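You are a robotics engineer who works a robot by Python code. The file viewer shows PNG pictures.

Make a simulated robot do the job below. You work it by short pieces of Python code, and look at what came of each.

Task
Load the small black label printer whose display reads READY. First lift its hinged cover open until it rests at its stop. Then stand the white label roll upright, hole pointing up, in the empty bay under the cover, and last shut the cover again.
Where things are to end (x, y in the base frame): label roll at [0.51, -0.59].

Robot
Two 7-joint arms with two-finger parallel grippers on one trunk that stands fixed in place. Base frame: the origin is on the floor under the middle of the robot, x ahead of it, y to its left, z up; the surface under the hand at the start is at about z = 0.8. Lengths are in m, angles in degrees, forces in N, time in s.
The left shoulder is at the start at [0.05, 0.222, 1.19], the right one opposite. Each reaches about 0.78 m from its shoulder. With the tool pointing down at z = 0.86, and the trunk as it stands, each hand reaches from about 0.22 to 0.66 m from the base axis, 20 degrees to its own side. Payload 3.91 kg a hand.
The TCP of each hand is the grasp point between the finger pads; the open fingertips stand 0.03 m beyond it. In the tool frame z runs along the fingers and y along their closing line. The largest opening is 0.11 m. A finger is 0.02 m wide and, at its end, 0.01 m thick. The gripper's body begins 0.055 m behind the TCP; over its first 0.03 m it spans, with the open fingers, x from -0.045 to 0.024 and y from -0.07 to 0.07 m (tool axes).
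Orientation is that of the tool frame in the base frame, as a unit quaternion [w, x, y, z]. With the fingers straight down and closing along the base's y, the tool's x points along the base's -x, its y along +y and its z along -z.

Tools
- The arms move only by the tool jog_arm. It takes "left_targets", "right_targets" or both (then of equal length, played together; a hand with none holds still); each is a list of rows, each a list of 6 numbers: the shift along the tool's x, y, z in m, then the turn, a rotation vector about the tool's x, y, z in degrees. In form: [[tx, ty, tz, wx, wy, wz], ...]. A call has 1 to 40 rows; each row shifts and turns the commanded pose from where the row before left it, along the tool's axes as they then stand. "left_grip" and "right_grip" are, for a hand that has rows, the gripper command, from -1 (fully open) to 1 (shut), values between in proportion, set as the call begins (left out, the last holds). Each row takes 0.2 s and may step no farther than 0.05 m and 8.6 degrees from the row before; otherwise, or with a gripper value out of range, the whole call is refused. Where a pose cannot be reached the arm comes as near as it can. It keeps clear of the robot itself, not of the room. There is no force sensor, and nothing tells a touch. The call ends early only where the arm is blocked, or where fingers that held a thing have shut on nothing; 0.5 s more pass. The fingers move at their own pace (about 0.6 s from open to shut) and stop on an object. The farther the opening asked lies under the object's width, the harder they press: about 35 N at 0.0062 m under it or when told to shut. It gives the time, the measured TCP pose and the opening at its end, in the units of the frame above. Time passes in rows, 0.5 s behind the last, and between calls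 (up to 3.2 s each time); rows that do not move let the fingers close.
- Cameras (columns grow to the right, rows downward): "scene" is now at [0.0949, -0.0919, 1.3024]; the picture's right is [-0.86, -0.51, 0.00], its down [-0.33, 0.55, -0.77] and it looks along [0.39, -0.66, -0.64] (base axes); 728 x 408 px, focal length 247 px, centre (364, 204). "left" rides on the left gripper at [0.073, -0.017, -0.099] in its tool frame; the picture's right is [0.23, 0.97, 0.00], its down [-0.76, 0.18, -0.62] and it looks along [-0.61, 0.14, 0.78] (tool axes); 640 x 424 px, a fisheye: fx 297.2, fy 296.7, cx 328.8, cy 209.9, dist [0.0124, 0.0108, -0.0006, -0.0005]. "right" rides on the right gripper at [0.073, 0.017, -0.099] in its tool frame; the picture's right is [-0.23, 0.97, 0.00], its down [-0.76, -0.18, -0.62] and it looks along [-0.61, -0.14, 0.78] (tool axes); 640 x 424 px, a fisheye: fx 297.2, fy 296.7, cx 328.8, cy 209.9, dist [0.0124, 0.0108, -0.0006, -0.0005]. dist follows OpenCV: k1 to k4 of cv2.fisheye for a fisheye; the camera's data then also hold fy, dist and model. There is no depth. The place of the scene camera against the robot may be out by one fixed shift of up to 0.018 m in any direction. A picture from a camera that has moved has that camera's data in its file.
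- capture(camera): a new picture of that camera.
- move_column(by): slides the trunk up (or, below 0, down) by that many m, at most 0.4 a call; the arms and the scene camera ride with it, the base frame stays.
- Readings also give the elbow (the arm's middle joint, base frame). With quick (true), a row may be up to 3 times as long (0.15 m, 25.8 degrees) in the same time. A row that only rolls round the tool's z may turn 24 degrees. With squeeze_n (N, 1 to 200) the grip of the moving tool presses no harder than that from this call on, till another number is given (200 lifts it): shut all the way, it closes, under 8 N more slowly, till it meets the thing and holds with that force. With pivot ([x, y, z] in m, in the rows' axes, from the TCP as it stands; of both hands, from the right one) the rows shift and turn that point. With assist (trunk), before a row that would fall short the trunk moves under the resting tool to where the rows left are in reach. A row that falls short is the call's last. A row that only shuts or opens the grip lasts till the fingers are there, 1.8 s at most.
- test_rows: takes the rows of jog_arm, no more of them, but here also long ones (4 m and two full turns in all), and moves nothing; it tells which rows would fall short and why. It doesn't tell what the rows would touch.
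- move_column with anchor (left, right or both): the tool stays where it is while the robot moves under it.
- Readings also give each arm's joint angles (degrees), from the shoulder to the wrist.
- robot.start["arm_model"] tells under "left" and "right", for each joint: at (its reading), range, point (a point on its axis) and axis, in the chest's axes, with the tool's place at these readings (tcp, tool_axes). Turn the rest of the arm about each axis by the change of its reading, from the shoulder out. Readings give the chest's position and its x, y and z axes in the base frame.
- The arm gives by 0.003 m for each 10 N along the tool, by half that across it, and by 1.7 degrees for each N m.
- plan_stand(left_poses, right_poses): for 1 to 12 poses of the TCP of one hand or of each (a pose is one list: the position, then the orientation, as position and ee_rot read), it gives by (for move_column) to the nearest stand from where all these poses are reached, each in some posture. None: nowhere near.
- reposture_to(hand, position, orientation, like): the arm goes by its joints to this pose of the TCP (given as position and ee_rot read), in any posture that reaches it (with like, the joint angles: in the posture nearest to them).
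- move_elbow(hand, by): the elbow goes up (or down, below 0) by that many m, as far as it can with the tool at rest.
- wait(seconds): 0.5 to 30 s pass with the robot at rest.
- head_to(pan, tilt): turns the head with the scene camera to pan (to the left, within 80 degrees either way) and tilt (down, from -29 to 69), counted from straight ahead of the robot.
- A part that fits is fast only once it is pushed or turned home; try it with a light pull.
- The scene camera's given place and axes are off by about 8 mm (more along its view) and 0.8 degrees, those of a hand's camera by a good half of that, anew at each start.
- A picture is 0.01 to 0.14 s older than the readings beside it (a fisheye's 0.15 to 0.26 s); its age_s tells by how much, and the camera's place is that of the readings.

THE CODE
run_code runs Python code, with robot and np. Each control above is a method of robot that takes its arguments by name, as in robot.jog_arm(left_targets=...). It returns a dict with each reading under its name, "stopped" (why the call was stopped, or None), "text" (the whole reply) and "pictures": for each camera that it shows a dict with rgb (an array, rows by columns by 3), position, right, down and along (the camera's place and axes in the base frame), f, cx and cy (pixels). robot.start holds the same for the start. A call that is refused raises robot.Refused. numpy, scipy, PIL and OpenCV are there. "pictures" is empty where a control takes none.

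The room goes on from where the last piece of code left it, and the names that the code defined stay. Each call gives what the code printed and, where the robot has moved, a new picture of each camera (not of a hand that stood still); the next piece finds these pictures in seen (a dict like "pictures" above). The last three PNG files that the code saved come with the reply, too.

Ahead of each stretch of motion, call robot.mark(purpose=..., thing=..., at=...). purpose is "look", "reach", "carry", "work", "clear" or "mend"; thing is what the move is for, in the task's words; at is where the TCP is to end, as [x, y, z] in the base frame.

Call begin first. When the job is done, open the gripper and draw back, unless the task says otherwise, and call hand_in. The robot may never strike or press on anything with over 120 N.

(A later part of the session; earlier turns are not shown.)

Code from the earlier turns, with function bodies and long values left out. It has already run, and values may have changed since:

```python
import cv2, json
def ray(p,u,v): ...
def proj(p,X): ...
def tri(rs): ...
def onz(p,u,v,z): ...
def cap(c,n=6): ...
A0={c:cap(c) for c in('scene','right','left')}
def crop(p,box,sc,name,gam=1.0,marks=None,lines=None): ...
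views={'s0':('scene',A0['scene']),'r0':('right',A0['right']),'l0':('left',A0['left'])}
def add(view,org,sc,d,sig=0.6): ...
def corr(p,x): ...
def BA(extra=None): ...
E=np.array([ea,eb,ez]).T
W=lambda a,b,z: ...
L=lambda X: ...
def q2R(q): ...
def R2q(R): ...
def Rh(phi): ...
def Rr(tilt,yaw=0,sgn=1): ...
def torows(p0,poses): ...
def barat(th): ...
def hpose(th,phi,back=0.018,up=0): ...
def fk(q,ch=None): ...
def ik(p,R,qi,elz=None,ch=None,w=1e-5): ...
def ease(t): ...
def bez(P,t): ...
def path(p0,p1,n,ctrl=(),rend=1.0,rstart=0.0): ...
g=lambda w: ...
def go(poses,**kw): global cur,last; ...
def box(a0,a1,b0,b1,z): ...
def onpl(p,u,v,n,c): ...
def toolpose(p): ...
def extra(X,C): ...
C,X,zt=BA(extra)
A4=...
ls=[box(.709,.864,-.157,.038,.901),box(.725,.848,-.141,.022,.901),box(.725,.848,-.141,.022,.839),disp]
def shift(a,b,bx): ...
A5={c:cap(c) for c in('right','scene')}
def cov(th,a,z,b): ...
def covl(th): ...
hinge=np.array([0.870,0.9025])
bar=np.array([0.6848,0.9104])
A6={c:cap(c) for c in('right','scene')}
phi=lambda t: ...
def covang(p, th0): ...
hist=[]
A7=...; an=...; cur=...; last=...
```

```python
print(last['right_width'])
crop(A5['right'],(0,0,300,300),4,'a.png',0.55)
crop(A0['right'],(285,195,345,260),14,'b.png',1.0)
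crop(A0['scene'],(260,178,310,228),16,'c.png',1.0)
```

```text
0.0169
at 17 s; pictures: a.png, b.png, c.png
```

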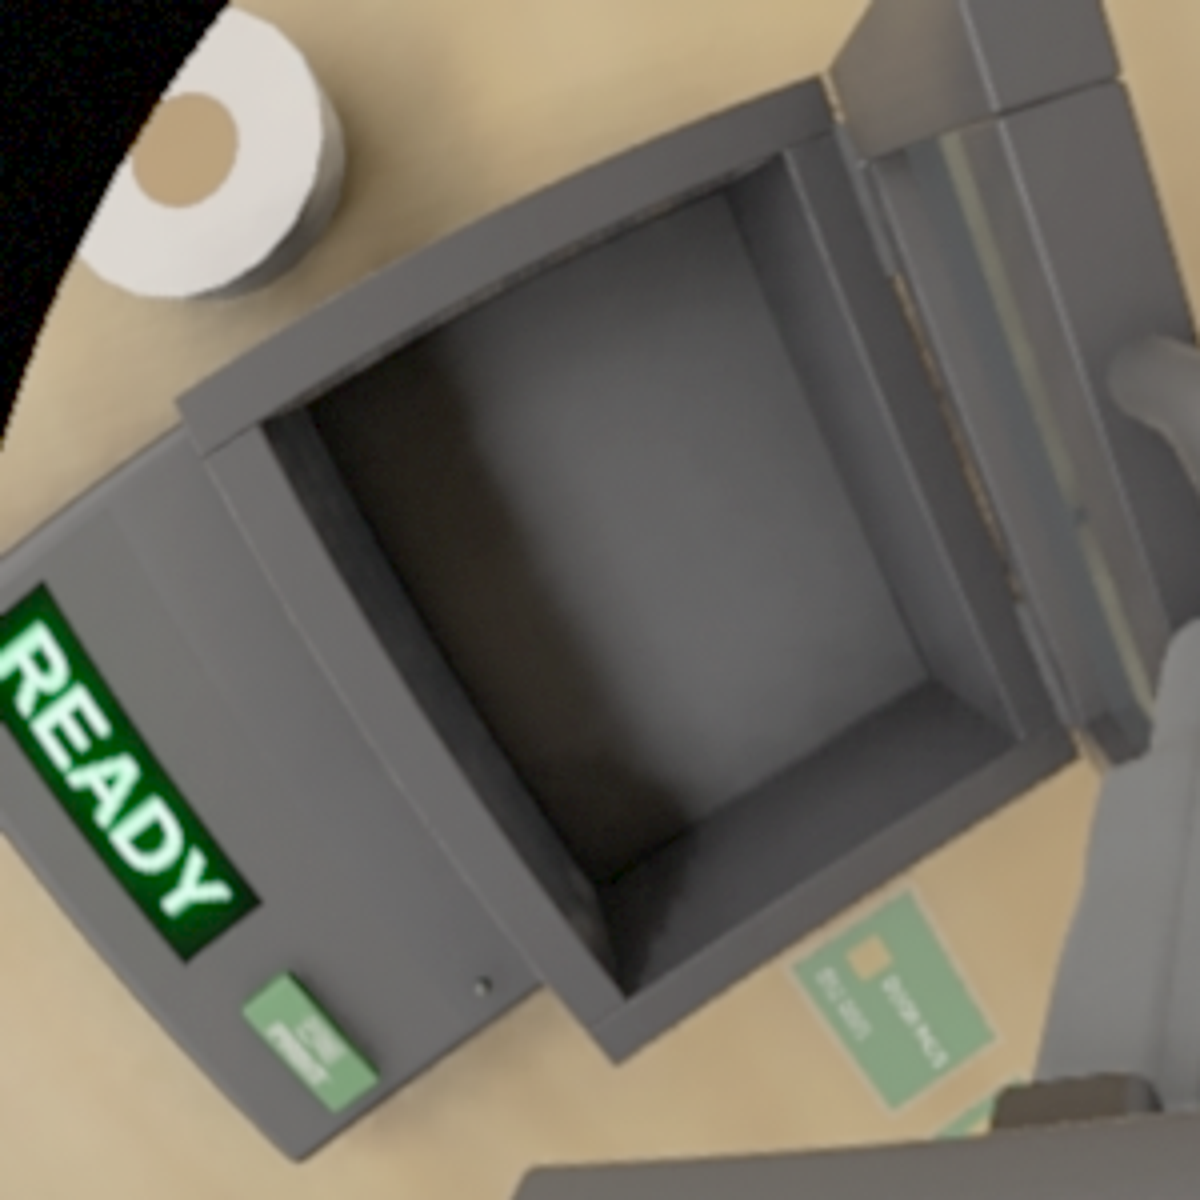

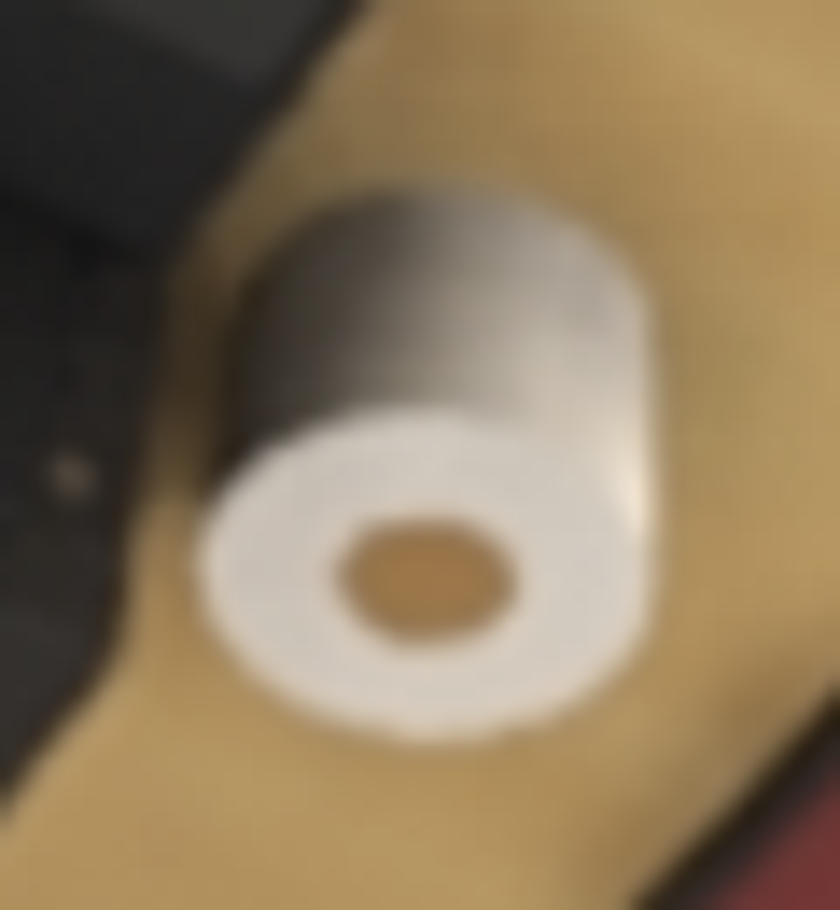

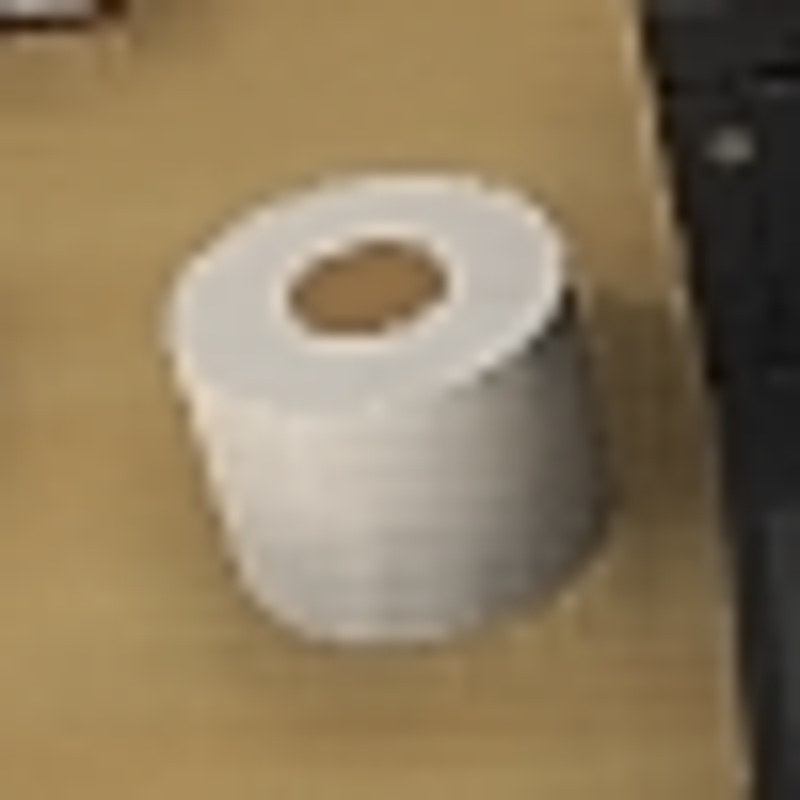

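```python
views['r5']=('right',A5['right']); views['r4']=('right',A4['right']); views['r6']=('right',A6['right']); views['s5']=('scene',A5['scene'])
add('r5',(0,0),4,dict(roll=(185,150),dTL=(43,582),dTR=(262,902),dBR=(186,964),c1FL=(790,965),c1BL=(910,886),c1BR=(1000,1036),c1FR=(895,1112),card=(868,958),screwRb=(483,987),
  oFL=(175,402),oBL=(820,73),oBR=(1079,755),oFR=(617,1065),iFL=(261,424),iBL=(785,150),iBR=(1022,739),iFR=(627,998),fBR=(931,677),fFR=(600,885),fBL=(723,190),fFL=(310,405)))
add('r4',(0,0),4,dict(dTL=(297,370),dBL=(153,462),dTR=(549,816),dBR=(431,905),screwRb=(809,920),oFL=(657,86),oFR=(1046,977),iFL=(765,143),screwL=(655,160),screwR=(995,928)))
add('r6',(40,0),3,dict(oBL=(258,150),oBR=(520,680),oFR=(186,927),iBL=(234,216),iBR=(472,668),iFR=(183,879),fBR=(420,607),fFR=(178,779),card=(397,810),c1BL=(426,757),c1FL=(338,823),screwRb=(96,860)))
add('s5',(255,70),6,dict(oFL=(278,680),oFR=(689,626),oBL=(262,519),oBR=(619,480)),0.8)
def extra2(X,C):
    r=extra(X,C)
    for grp in(('oFL','oFR','oBL','oBR','iFL','iFR','iBL','iBR'),('fBR','fFR')):
        z=np.array([X[n][2] for n in grp]); r.append((z-z.mean())/0.0003)
    for k in('BR','FR'): r.append((X['f'+k]-X['i'+k])[:2]/0.0003)
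    return r
C,X,zt=BA(extra2)
for n in X:
    if n[0] in 'oifdr' or n in('FL','BR'): print(n,L(X[n]))
print('bay centre',np.mean([X['i'+k] for k in('FL','FR','BL','BR')],0))
rc=L(X['roll'])
circ=lambda c,r,z:[W(c[0]+r*np.cos(t),c[1]+r*np.sin(t),z) for t in np.linspace(0,2*np.pi,25)]
lr=[circ(rc,.03,rc[2]),circ(rc,.03,zt)]
crop(corr(A5['right'],C['right']),(0,0,120,120),7,'a.png',0.8,lines=lr)
crop(corr(A0['right'],C['right']),(285,195,345,260),12,'b.png',1.0,lines=lr)
crop(corr(A0['scene'],C['scene']),(260,178,310,228),14,'c.png',1.0,lines=lr)
```

```text
cost 111.19230807907341 388 table 0.7980075583633108
scene [-0.0021  0.0125 -0.0038] [ 0.0027 -0.0028 -0.4369]
right [ 0.0012 -0.0003 -0.0026] [-0.3718  0.062  -0.6693]
left [ 0.0044  0.0035 -0.0016] [-0.2844 -0.331   0.138 ]
BR [ 0.8659 -0.1584  0.9172]
FL [0.7102 0.0391 0.9169]
dBL [0.6078 0.0274 0.8408]
dBR [ 0.6075 -0.0826  0.8408]
dTL [0.6411 0.0272 0.8407]
dTR [ 0.6408 -0.0827  0.8406]
fBR [ 0.8579 -0.1447  0.8295]
fFR [ 0.7283 -0.1435  0.8294]
iBL [0.8584 0.0256 0.8995]
iBR [ 0.858  -0.1446  0.8995]
iFL [0.7263 0.025  0.8997]
iFR [ 0.7281 -0.1434  0.8995]
oBL [0.872  0.0402 0.8995]
oBR [ 0.8711 -0.1593  0.8995]
oFL [0.7118 0.0408 0.8996]
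oFR [ 0.713  -0.1605  0.8995]
roll [0.728  0.0967 0.8541]
bay centre [ 0.5186 -0.6025  0.8995]
at 17 s; pictures: a.png, b.png, c.png
```

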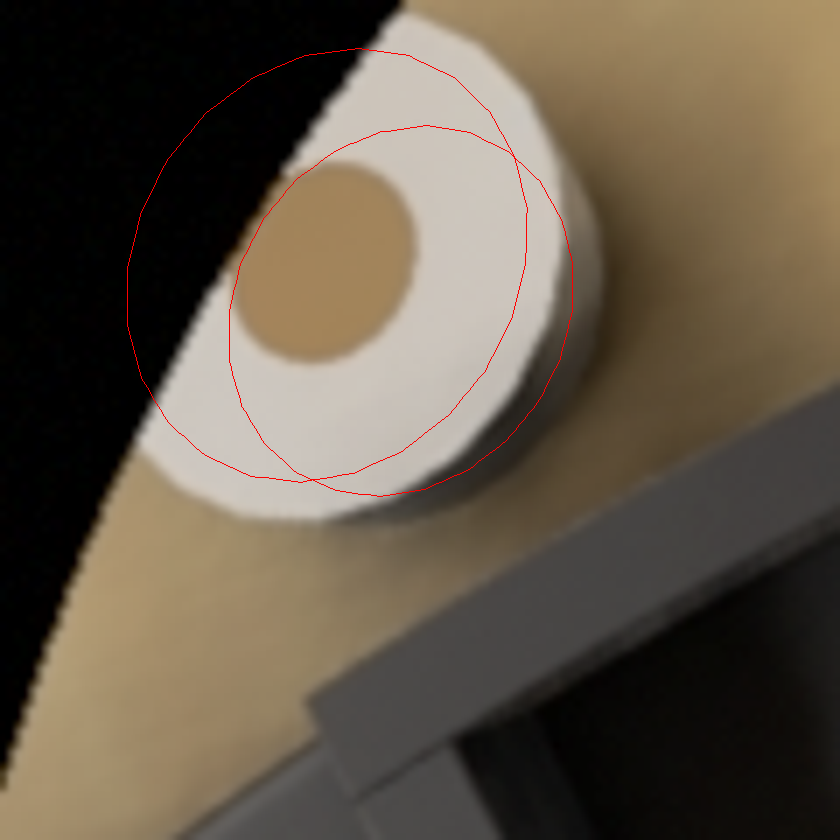

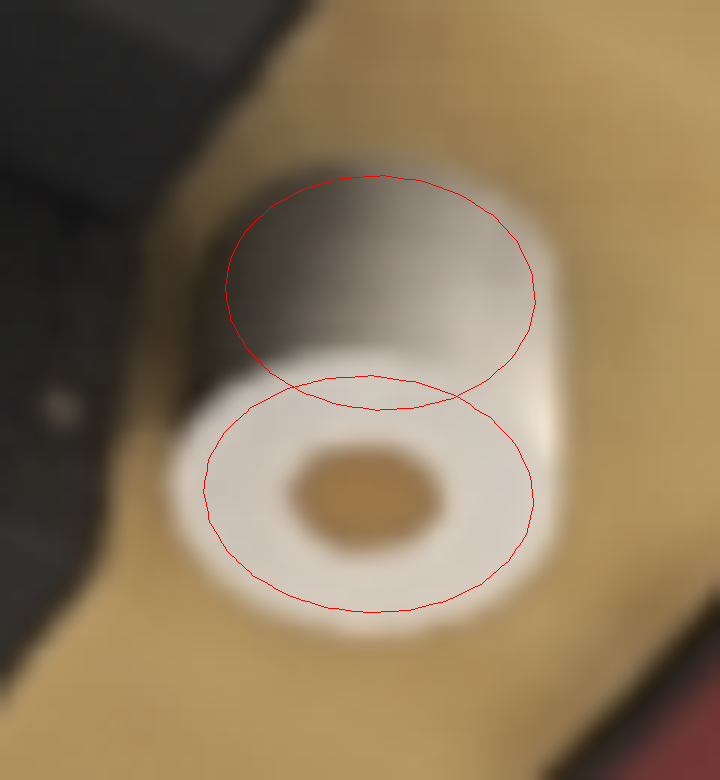

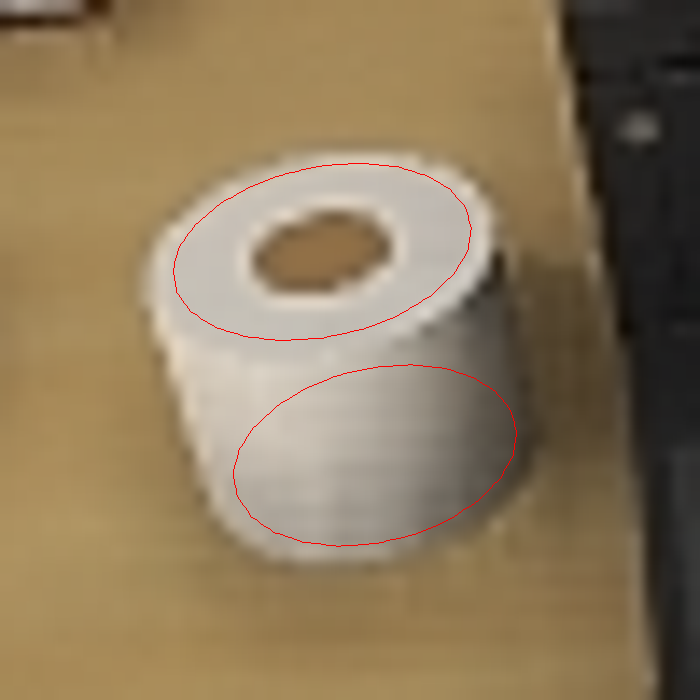

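```python
def grid(x,y,z,n=6): return np.array(np.meshgrid(np.linspace(*x,n),np.linspace(*y,n),np.linspace(*z,n))).reshape(3,-1).T
def handpts(w):
    P=[]
    for sg in(1,-1):
        P+=[grid((-.01,.01),(sg*w/2,sg*(w/2+.01)),(.008,.03)),grid((-.012,.012),(sg*w/2,sg*(w/2+.018)),(-.055,.008),9)]
    P+=[grid((-.045,.024),(-.07,.07),(-.085,-.055),14),grid((-.05,.045),(-.06,.06),(-.2,-.085),8),grid((.05,.1),(-.01,.045),(-.13,-.08))]
    return np.vstack(P)
def dbox(Q,lo,hi):
    d=np.maximum(np.array(lo)-Q,Q-np.array(hi)); return (np.linalg.norm(np.maximum(d,0),axis=1)+np.minimum(d.max(1),0)).min()
def clear(po,w,th=100.3,more=None):
    H=handpts(w) if more is None else more
    Q=(po[1].apply(H)+po[0])@E
    t=np.radians(th); d=Q[:,[0,2]]-hinge; Qc=Q.copy(); Qc[:,0]=hinge[0]+d[:,0]*np.cos(t)-d[:,1]*np.sin(t); Qc[:,2]=hinge[1]+d[:,0]*np.sin(t)+d[:,1]*np.cos(t)
    walls=min(dbox(Q,(.711,-.16,.8),(.728,.041,.901)),dbox(Q,(.856,-.16,.8),(.872,.041,.901)),dbox(Q,(.711,.024,.8),(.872,.041,.901)),dbox(Q,(.711,-.16,.8),(.872,-.143,.901)))
    return np.round(1000*np.array([walls,dbox(Q,(.586,-.16,.8),(.712,.041,.84)),dbox(Qc,(.71,-.16,.902),(.87,.04,.918)),dbox(Qc,(.68,-.1,.905),(.69,-.015,.916))]),1)
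def pick(tilt,yaw,zt_=0.851,back=0):
    R=Rr(tilt,yaw); z=R.apply([0,0,1]); c=W(rc[0],rc[1],0.839)
    return (c+z*((zt_-0.839)/z[2]-back),R)
for tilt in(20,25,30):
    for yaw in(0,-15,-25,-35,-45):
        po=pick(tilt,yaw); q,e=ik(*po,np.array([70,50,-80,60,-110,56,46.]))
        print(tilt,yaw,clear(po,.084),clear(pick(tilt,yaw,back=.03),.084),np.round(q),round(e,4))
```

```text
20 0 [ -4.3   3.1  89.1 164. ] [ -4.3   8.7 104.1 162.5] [  68.   45.  -83.   54. -115.   63.   60.] 0.0
20 -15 [ -4.8   0.5  97.9 171.1] [ -0.9  11.8 112.8 170.6] [  70.   41.  -84.   49. -116.   67.   74.] 0.0
20 -25 [ -0.7   4.   98.2 177.4] [  6.4  15.1 112.9 177. ] [  70.   38.  -85.   44. -116.   70.   82.] 0.0
20 -35 [  4.3   4.3  98.2 178.7] [ 13.4  17.7 112.7 178.3] [  71.   34.  -86.   37. -115.   73.   89.] 0.0
20 -45 [ 12.1   8.1 101.3 177.9] [ 22.3  21.1 114.7 177.4] [  72.   29.  -86.   27. -114.   74.   94.] 0.0
25 0 [ -4.3   2.9 100.8 174.8] [ -4.3   7.8 118.1 174.8] [  67.   47.  -84.   60. -122.   61.   67.] 0.0
25 -15 [ -4.5   0.4 109.6 183.2] [  2.1  11.5 126.8 183.2] [  68.   43.  -84.   54. -124.   68.   80.] 0.0
25 -25 [ -0.3   4.2 109.9 189.4] [  7.3  15.5 126.9 189.4] [  69.   39.  -85.   48. -123.   71.   88.] 0.0
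25 -35 [  3.8   3.8 109.5 190.7] [ 14.9  18.8 126.2 190.7] [  70.   34.  -85.   41. -122.   74.   94.] 0.0
25 -45 [ 11.2   7.5 111.4 189.7] [ 23.9  22.4 127.  189.7] [  71.   29.  -86.   30. -120.   76.   98.] 0.0
30 0 [ -4.3   2.7 112.9 185.5] [ -4.3   7.  132.2 185.5] [  66.   49.  -84.   64. -129.   60.   74.] 0.0
30 -15 [ -4.2   0.5 121.8 193.7] [  5.   11.2 141.  194.3] [  67.   43.  -85.   58. -130.   68.   86.] 0.0
30 -25 [  0.7   4.5 122.1 199.6] [  8.5  15.8 141.1 200.6] [  69.   39.  -86.   52. -129.   72.   93.] 0.0
30 -35 [  3.5   3.5 121.3 200.9] [ 16.6  19.9 140.  201.9] [  69.   34.  -85.   43. -128.   75.   98.] 0.0
30 -45 [ 10.7   7.1 122.1 199.9] [ 25.6  23.8 139.8 200.7] [  71.   28.  -87.   31. -124.   77.  102.] 0.0
at 17 s; pictures: none, as the robot has not moved
```

```python
out=[hpose(102,43,0.017),hpose(100.5,43,0.017),hpose(99.7,43,0.019),hpose(99.5,43,0.028),hpose(99.5,43,0.042),hpose(99.5,43,0.06)]
pre=pick(25,-45,back=0.075)
p2=path(out[-1],pre,20,ctrl=[W(.76,-.04,1.15),W(.69,.11,1.05)],rstart=0.05,rend=0.95)
rows=np.array(torows(out[-1],p2)); print(np.linalg.norm(rows[:,:3],axis=1).max(),np.linalg.norm(rows[:,3:],axis=1).max())
print(np.min([clear(p,.086) for p in p2[1:]],0))
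t=robot.test_rows(right_targets=torows(cur,out+p2+[pick(25,-45)])); print(t['text'])
robot.mark(purpose='clear',thing='hinged cover of the label printer',at=[float(v) for v in out[-1][0]])
r=go(out)
A8={c:cap(c) for c in('right','scene')}
print(covang(A8['right'],100),shift(A0['scene'],A8['scene'],(300,200,390,245)))
crop(corr(A8['right'],C['right']),(40,0,520,320),3,'a.png',0.6,lines=covl(100.3))
```

```text
0.02489812166721489 9.369570959110135
[42.8 62.8 60.5 50.5]
every row is in reach
time: 18.5
left_position: [0.2781, -0.0189, 1.3069]
left_ee_rot: [0.0, 0.0, 1.0, -0.001]
left_width: 0.11
left_joint angles: [139.0, 10.2, -84.7, 87.1, -41.2, 103.3, -94.6]
left_elbow: [0.2434, 0.255, 1.4147]
right_position: [0.5692, -0.6543, 1.1252]
right_ee_rot: [0.369, 0.847, 0.352, 0.152]
right_width: 0.0159
right_joint angles: [77.7, 60.8, -50.4, 53.6, -137.6, 68.5, -57.6]
right_elbow: [0.2078, -0.4729, 1.1703]
right joints allow a turn about the tool's z of: [240.0, -120.0]
trunk travel left (down, up): [-0.432, 0.05]
chest position: [-0.0001, 0.0003, 1.191]
chest axes: [[1.0, 0.0, -0.0001], [0.0, 1.0, 0.0001], [0.0001, -0.0001, 1.0]]
head pan, tilt: [-59.2, 39.7]
stopped None at [ 0.8651 -0.0602  1.1252] err mm [ 0.6679 -1.1748  0.4239] deg [-0.0269 -0.033  -0.1484]
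100.39999999999958 [-0.0578 -0.0785]
at 19 s; pictures: scene, right, a.png
```

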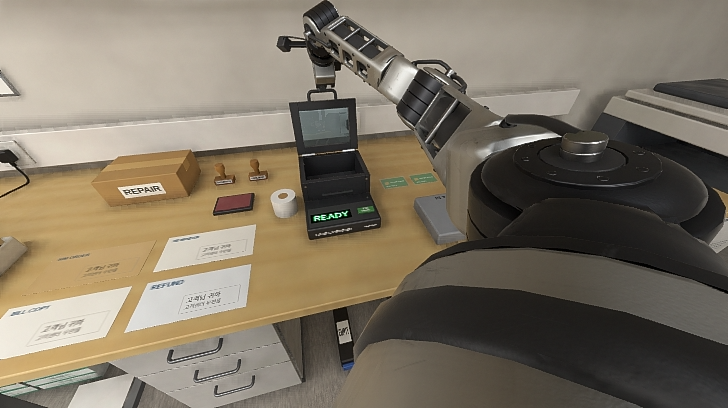

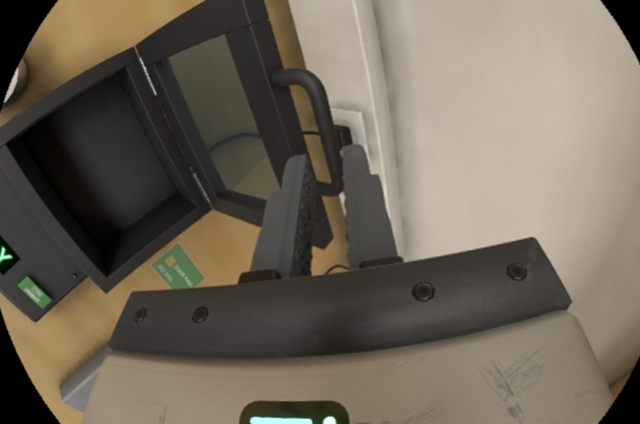

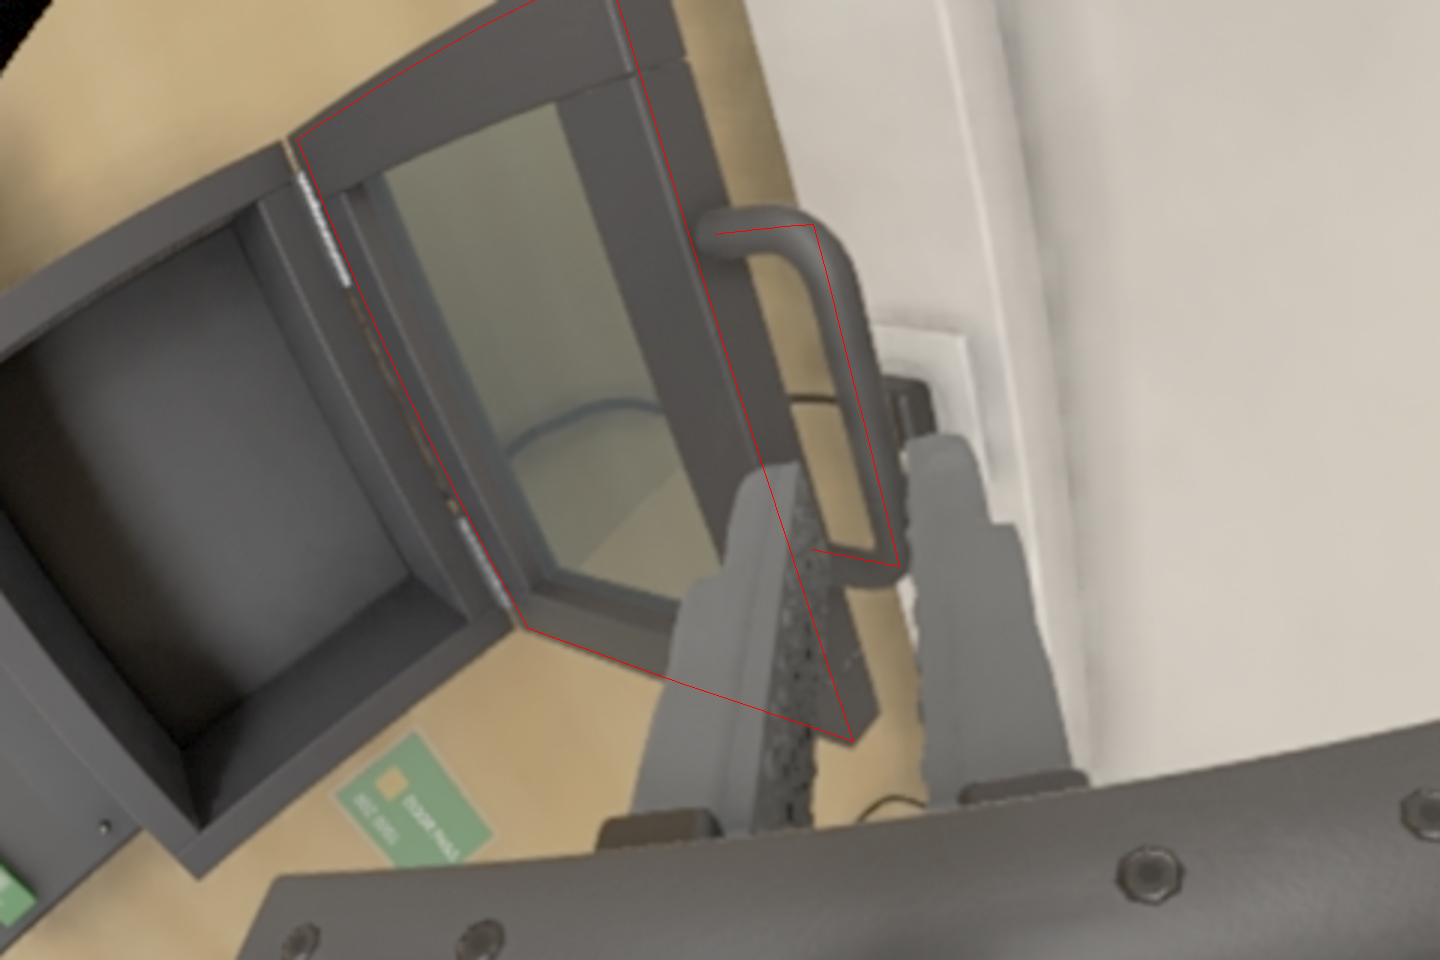

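```python
p2=path(cur,pre,21,ctrl=[W(.76,-.04,1.15),W(.69,.11,1.05)],rstart=0.02,rend=0.98)
rows=np.array(torows(cur,p2)); print(np.linalg.norm(rows[:,3:],axis=1).max(),np.min([clear(p,.086) for p in p2],0))
robot.mark(purpose='reach',thing='white label roll',at=[float(v) for v in pick(25,-45)[0]])
r=go(p2,right_grip=g(0.086))
A9={c:cap(c) for c in('right','scene')}
lr=[circ(rc,.035,rc[2]),circ(rc,.035,zt)]
ls=[box(.712,.872,-.16,.0405,.8995),box(.727,.858,-.144,.025,.8995),box(.727,.858,-.144,.025,.8295)]
crop(corr(A9['right'],C['right']),(100,0,580,320),3,'a.png',0.7,lines=lr+ls)
crop(corr(A9['scene'],C['scene']),(210,90,390,250),6,'b.png',0.7)
```

```text
8.380650669847896 [41.5 62.8 50.2 48.3]
time: 23.2
left_position: [0.278, -0.0189, 1.307]
left_ee_rot: [0.0, 0.0, 1.0, -0.001]
left_width: 0.11
left_joint angles: [138.9, 10.2, -84.7, 87.1, -41.3, 103.3, -94.6]
left_elbow: [0.2434, 0.255, 1.4147]
right_position: [0.5832, -0.4091, 0.9193]
right_ee_rot: [-0.156, -0.69, 0.69, -0.154]
right_width: 0.0858
right_joint angles: [69.4, 31.9, -63.8, 46.5, -137.5, 93.3, 100.5]
right_elbow: [0.2943, -0.3638, 1.1052]
right joints allow a turn about the tool's z of: [80.0, -280.0]
trunk travel left (down, up): [-0.432, 0.05]
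chest position: [-0.0002, 0.0004, 1.1912]
chest axes: [[1.0, 0.0, 0.0], [0.0, 1.0, 0.0], [0.0, 0.0, 1.0]]
head pan, tilt: [-59.2, 39.7]
stopped None at [0.7017 0.1231 0.9193] err mm [0.0517 0.0587 0.3269] deg [-0.1582  0.3212 -0.0351]
at 23 s; pictures: scene, right, a.png, b.png
```

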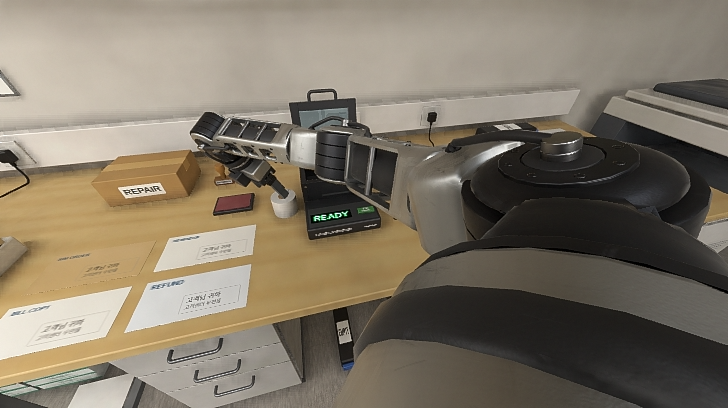

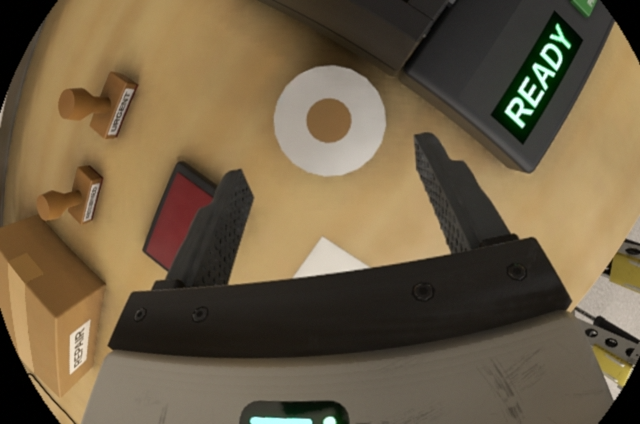

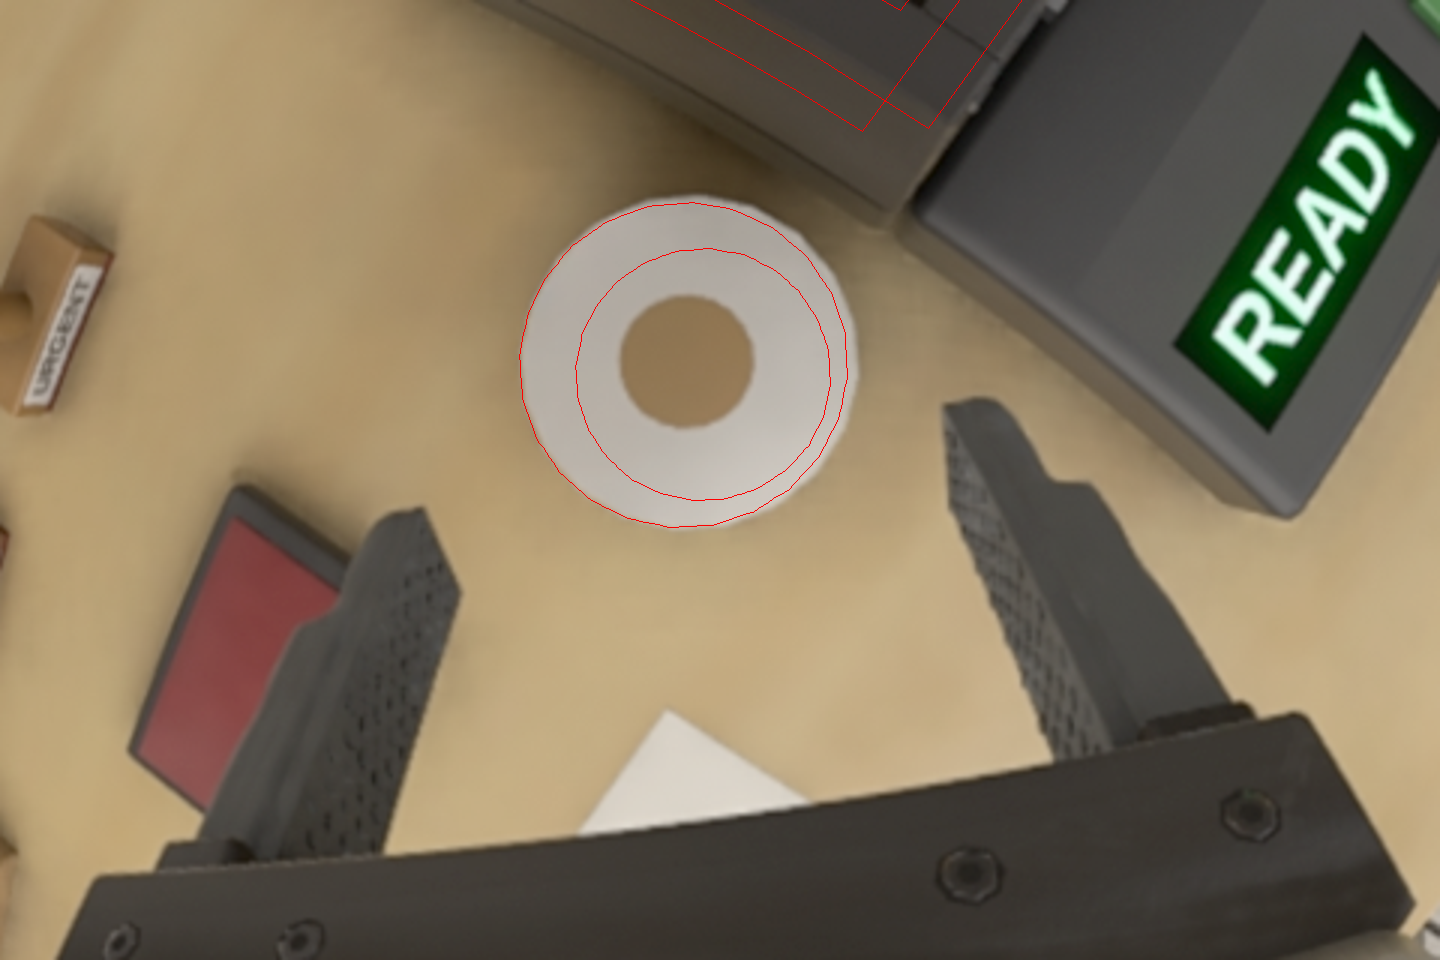

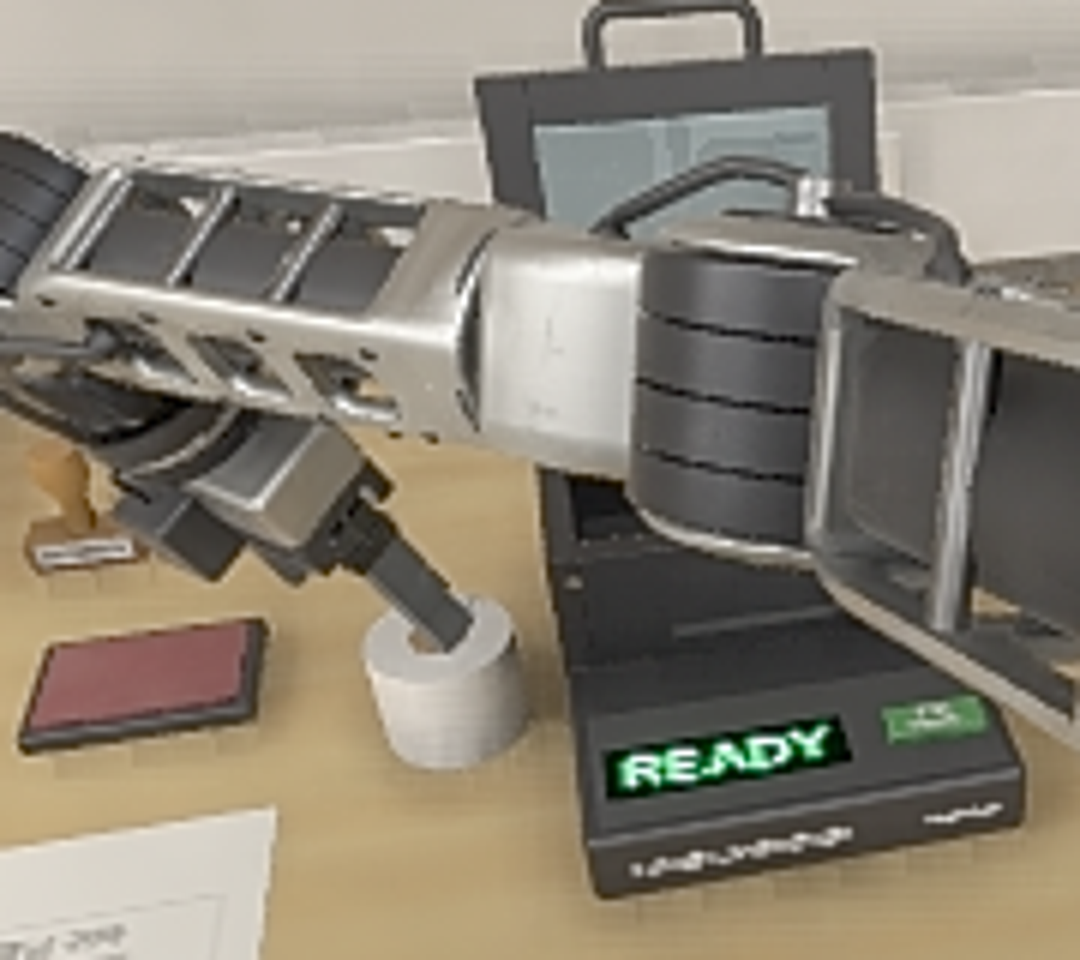

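```python
rc=L(onz(corr(A9['right'],C['right']),100+687/3,361/3,0.8545)); print(rc)
pk=pick(25,-45); print(clear(pk,.086))
r=go(path(cur,pk,5))
if not r['stopped']:
    r=go([cur],right_grip=1,squeeze_n=20)
pkm=np.array(r['right_position'])
A10={c:cap(c) for c in('right','scene')}
lr=[circ(rc,.036,rc[2])]
crop(corr(A10['right'],C['right']),(100,0,580,320),3,'a.png',0.7,lines=lr+ls)
crop(corr(A10['scene'],C['scene']),(210,90,390,250),6,'b.png',0.7)
```

```text
[0.7272 0.0954 0.8545]
[ 10.9   5.5 111.8 189.7]
time: 24.5
left_position: [0.278, -0.0188, 1.307]
left_ee_rot: [0.0, 0.0, 1.0, -0.001]
left_width: 0.11
left_joint angles: [139.0, 10.2, -84.7, 87.1, -41.3, 103.3, -94.6]
left_elbow: [0.2434, 0.255, 1.4147]
right_position: [0.5825, -0.4413, 0.8498]
right_ee_rot: [0.156, 0.69, -0.69, 0.153]
right_width: 0.0858
right_joint angles: [65.9, 27.6, -64.8, 30.7, -137.9, 80.0, 95.4]
right_elbow: [0.3021, -0.3444, 1.0865]
right joints allow a turn about the tool's z of: [80.0, -270.0]
trunk travel left (down, up): [-0.432, 0.05]
chest position: [-0.0001, 0.0004, 1.1912]
chest axes: [[1.0, 0.0, -0.0001], [0.0, 1.0, 0.0], [0.0001, 0.0, 1.0]]
head pan, tilt: [-59.2, 39.7]
stopped None at [0.7239 0.0998 0.8498] err mm [ 0.6887  0.4755 -1.2   ] deg [-0.2373  0.2422 -0.0526]
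time: 26.2
left_position: [0.2787, -0.0184, 1.3053]
left_ee_rot: [0.0, 0.0, 1.0, -0.001]
left_width: 0.11
left_joint angles: [138.9, 10.2, -84.7, 87.1, -41.3, 103.3, -94.6]
left_elbow: [0.2434, 0.255, 1.4147]
right_position: [0.5828, -0.4414, 0.8498]
right_ee_rot: [0.156, 0.69, -0.69, 0.152]
right_width: 0.0688
right_joint angles: [66.1, 27.3, -64.8, 30.1, -137.9, 79.9, 95.2]
right_elbow: [0.3033, -0.3447, 1.0876]
right joints allow a turn about the tool's z of: [80.0, -270.0]
trunk travel left (down, up): [-0.432, 0.05]
chest position: [-0.0006, 0.0006, 1.1912]
chest axes: [[1.0, 0.0, 0.0004], [0.0, 1.0, -0.0002], [-0.0004, 0.0002, 1.0]]
head pan, tilt: [-59.2, 39.7]
stopped None at [0.7242 0.1    0.8498] err mm [ 0.9716  0.6169 -1.2   ] deg [-0.3165  0.1631 -0.0702]
at 26 s; pictures: scene, right, a.png, b.png
```

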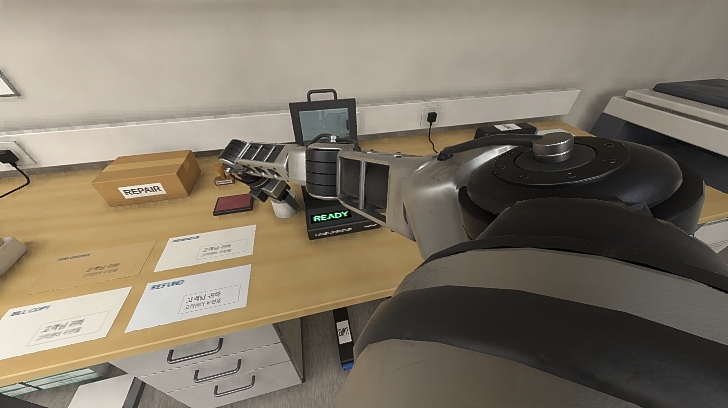

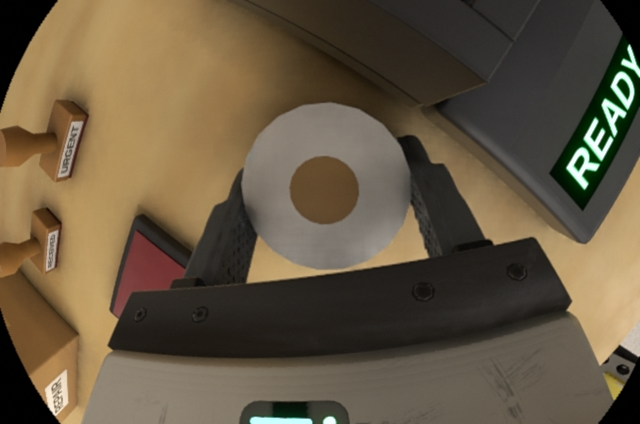

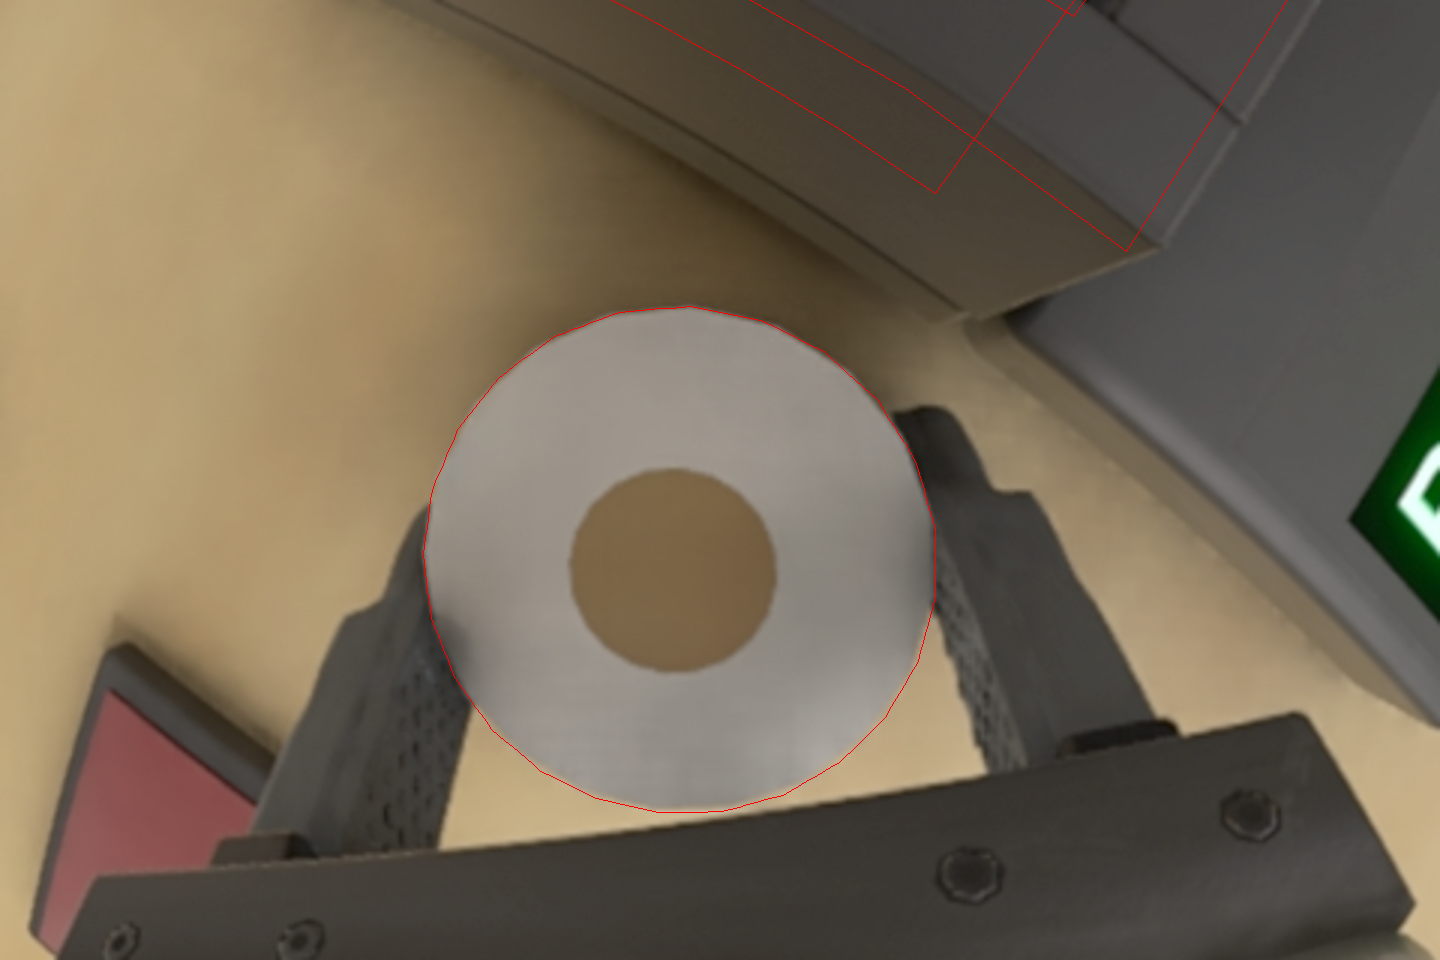

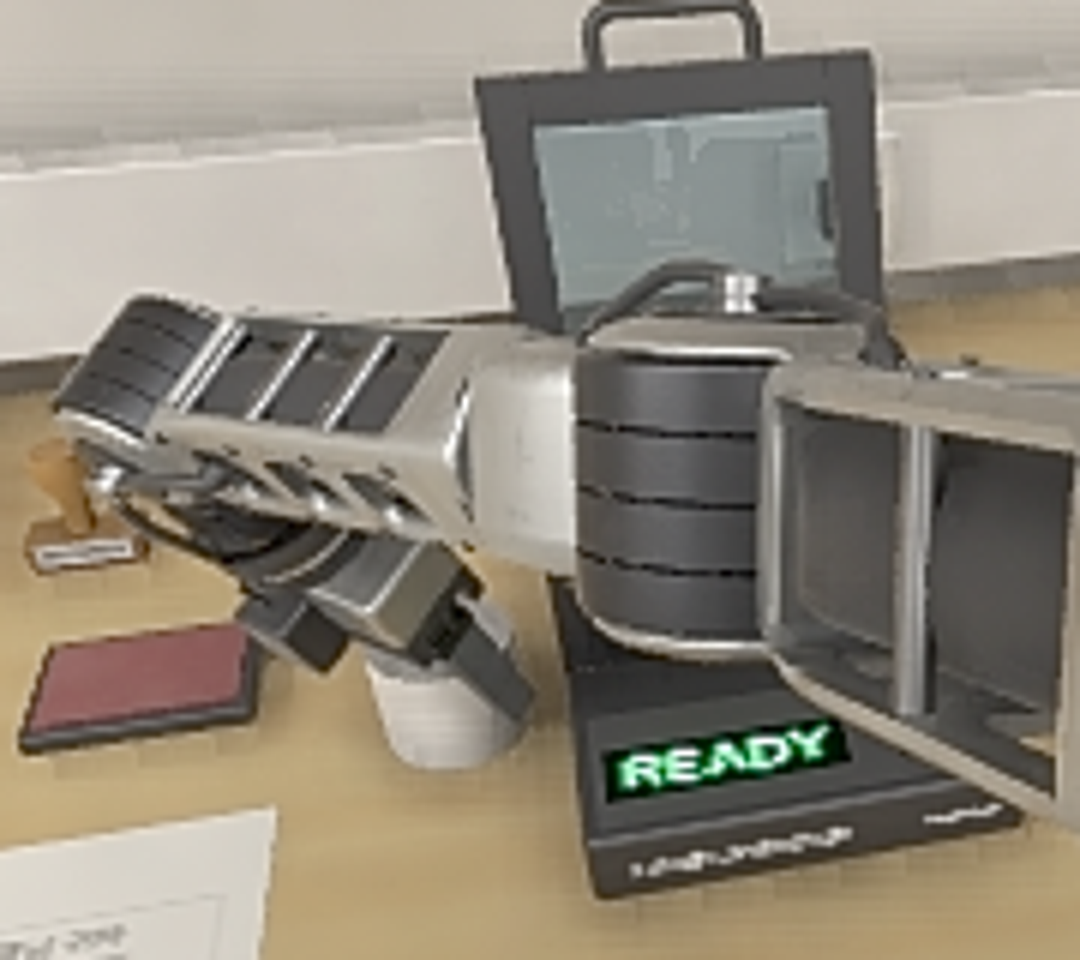

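```python
rollT=pk[1].inv().apply(W(rc[0],rc[1],0.80)-pk[0])
rollP=pk[1].inv().apply(np.array(sum([circ(rc,.036,z) for z in np.linspace(.798,.858,6)],[])+circ(rc,.018,.798))-pk[0])
def rpose(a,b,dz,yaw):
    R=Rr(25,yaw); return (W(a,b,0.80+dz)-R.apply(rollT),R)
ta,tb=0.784,-0.058
print(W(ta,tb,0))
ab=rpose(ta,tb,0.115,0)
p3=path(cur,ab,14,ctrl=[cur[0]+W(-.008,.008,.15),cur[0]+W(0,0,.17),ab[0]+W(0,0,.05)],rstart=0.25,rend=0.95)
rows=np.array(torows(cur,p3)); print(np.linalg.norm(rows[:,:3],axis=1),np.linalg.norm(rows[:,3:],axis=1).max())
for p in p3: print(L(p[0]),clear(p,.07),clear(p,.07,more=rollP))
print(clear(rpose(ta,tb,0.031,0),.088),clear(rpose(ta,tb,0.031,0),.088,more=rollP))
print(robot.test_rows(right_targets=torows(cur,p3+[rpose(ta,tb,0.028,0)]))['text'])
```

```text
[ 0.5134 -0.5954  0.    ]
[0.0214 0.0269 0.0282 0.0265 0.0236 0.0223 0.0237 0.0262 0.0271 0.0253 0.021  0.0155 0.0106 0.0072] 5.941274468971267
[0.7222 0.1004 0.8723] [ 13.3  15.4 116.8 182.2] [ 19.4  21.2 120.6 265.3]
[0.7212 0.1011 0.8992] [ 14.3  37.3 122.6 172.3] [ 20.2  22.6 119.6 246.5]
[0.721  0.1002 0.9274] [ 14.1  61.2 127.1 163.5] [ 19.3  40.2 119.5 227.4]
[0.7222 0.0961 0.9535] [ 30.7  84.6 126.4 156.5] [ 15.2  62.8 116.8 209.1]
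[0.7254 0.0872 0.9751] [ 45.4 104.1 125.1 149. ] [ 22.1  82.8 112.5 191.4]
[0.7309 0.0725 0.991 ] [ 58.5 119.5 119.6 139.4] [ 37.   98.  106.2 173.5]
[0.7385 0.0522 1.0007] [ 68.3 129.5 110.1 126.1] [ 46.7 107.7  97.3 155.4]
[0.7475 0.0279 1.0046] [ 72.4 134.9  99.5 111.3] [ 50.6 111.7  88.6 139.2]
[0.7568 0.0025 1.0036] [ 71.2 136.7  91.4  97.5] [ 49.6 111.5  78.9 127.5]
[ 0.7652 -0.0209  0.9986] [ 66.2 135.8  85.7  87.1] [ 45.1 108.   69.6 122.5]
[ 0.7718 -0.0393  0.9909] [ 61.5 132.8  81.3  78.8] [ 39.3 102.3  61.8 122.4]
[ 0.776  -0.0512  0.9819] [ 58.1 128.5  74.6  73.4] [ 33.   95.1  55.8 125.4]
[ 0.778  -0.0567  0.9731] [ 54.2 123.2  69.2  70.4] [ 27.3  87.6  52.3 130.6]
[ 0.7784 -0.058   0.966 ] [ 50.  117.7  66.2  69.4] [ 23.3  81.4  50.6 135.8]
[11.8 66.  50.6 97.8] [ 20.   36.   51.3 208.1]
every row is in reach
at 26 s; pictures: scene
```

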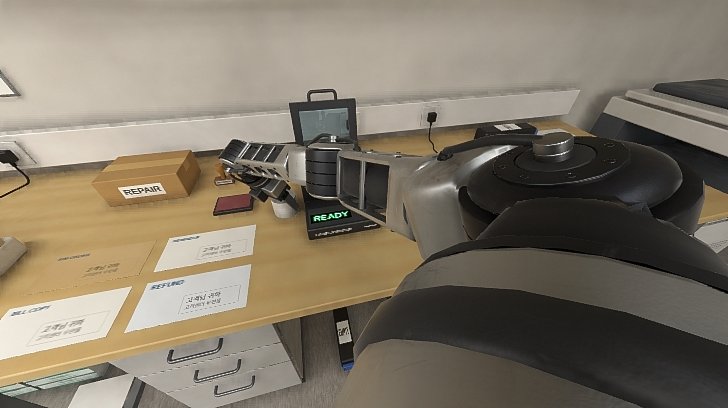

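```python
robot.mark(purpose='carry',thing='white label roll',at=[float(v) for v in rpose(ta,tb,0.031,0)[0]])
r=go([(cur[0]+(p3[0][0]-cur[0])*0.35,cur[1])]+p3)
A11={c:cap(c) for c in('right','scene')}
lr=[circ((ta,tb),.036,rc[2]+.115)]
crop(corr(A11['right'],C['right']),(100,0,580,320),3,'a.png',0.55,lines=lr+ls)
crop(corr(A11['scene'],C['scene']),(240,80,420,250),6,'b.png',0.7)
```

```text
time: 29.7
left_position: [0.2792, -0.0187, 1.3051]
left_ee_rot: [0.0, 0.0, 1.0, -0.001]
left_width: 0.11
left_joint angles: [138.9, 10.2, -84.6, 87.1, -41.3, 103.3, -94.6]
left_elbow: [0.2434, 0.255, 1.4147]
right_position: [0.5113, -0.5904, 0.9658]
right_ee_rot: [0.083, 0.902, -0.374, 0.198]
right_width: 0.0688
right_joint angles: [62.8, 67.6, -59.6, 65.6, -117.9, 71.8, 42.9]
right_elbow: [0.1702, -0.492, 1.1418]
right joints allow a turn about the tool's z of: [130.0, -210.0]
trunk travel left (down, up): [-0.432, 0.05]
chest position: [-0.0002, 0.0003, 1.1911]
chest axes: [[1.0, 0.0, 0.0], [0.0, 1.0, 0.0001], [0.0, -0.0001, 1.0]]
head pan, tilt: [-59.2, 39.7]
stopped None at [ 0.779  -0.0559  0.9658] err mm [ 0.6152  2.0679 -0.2   ] deg [-0.1106 -0.1998  0.0166]
at 30 s; pictures: scene, right, a.png, b.png
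```

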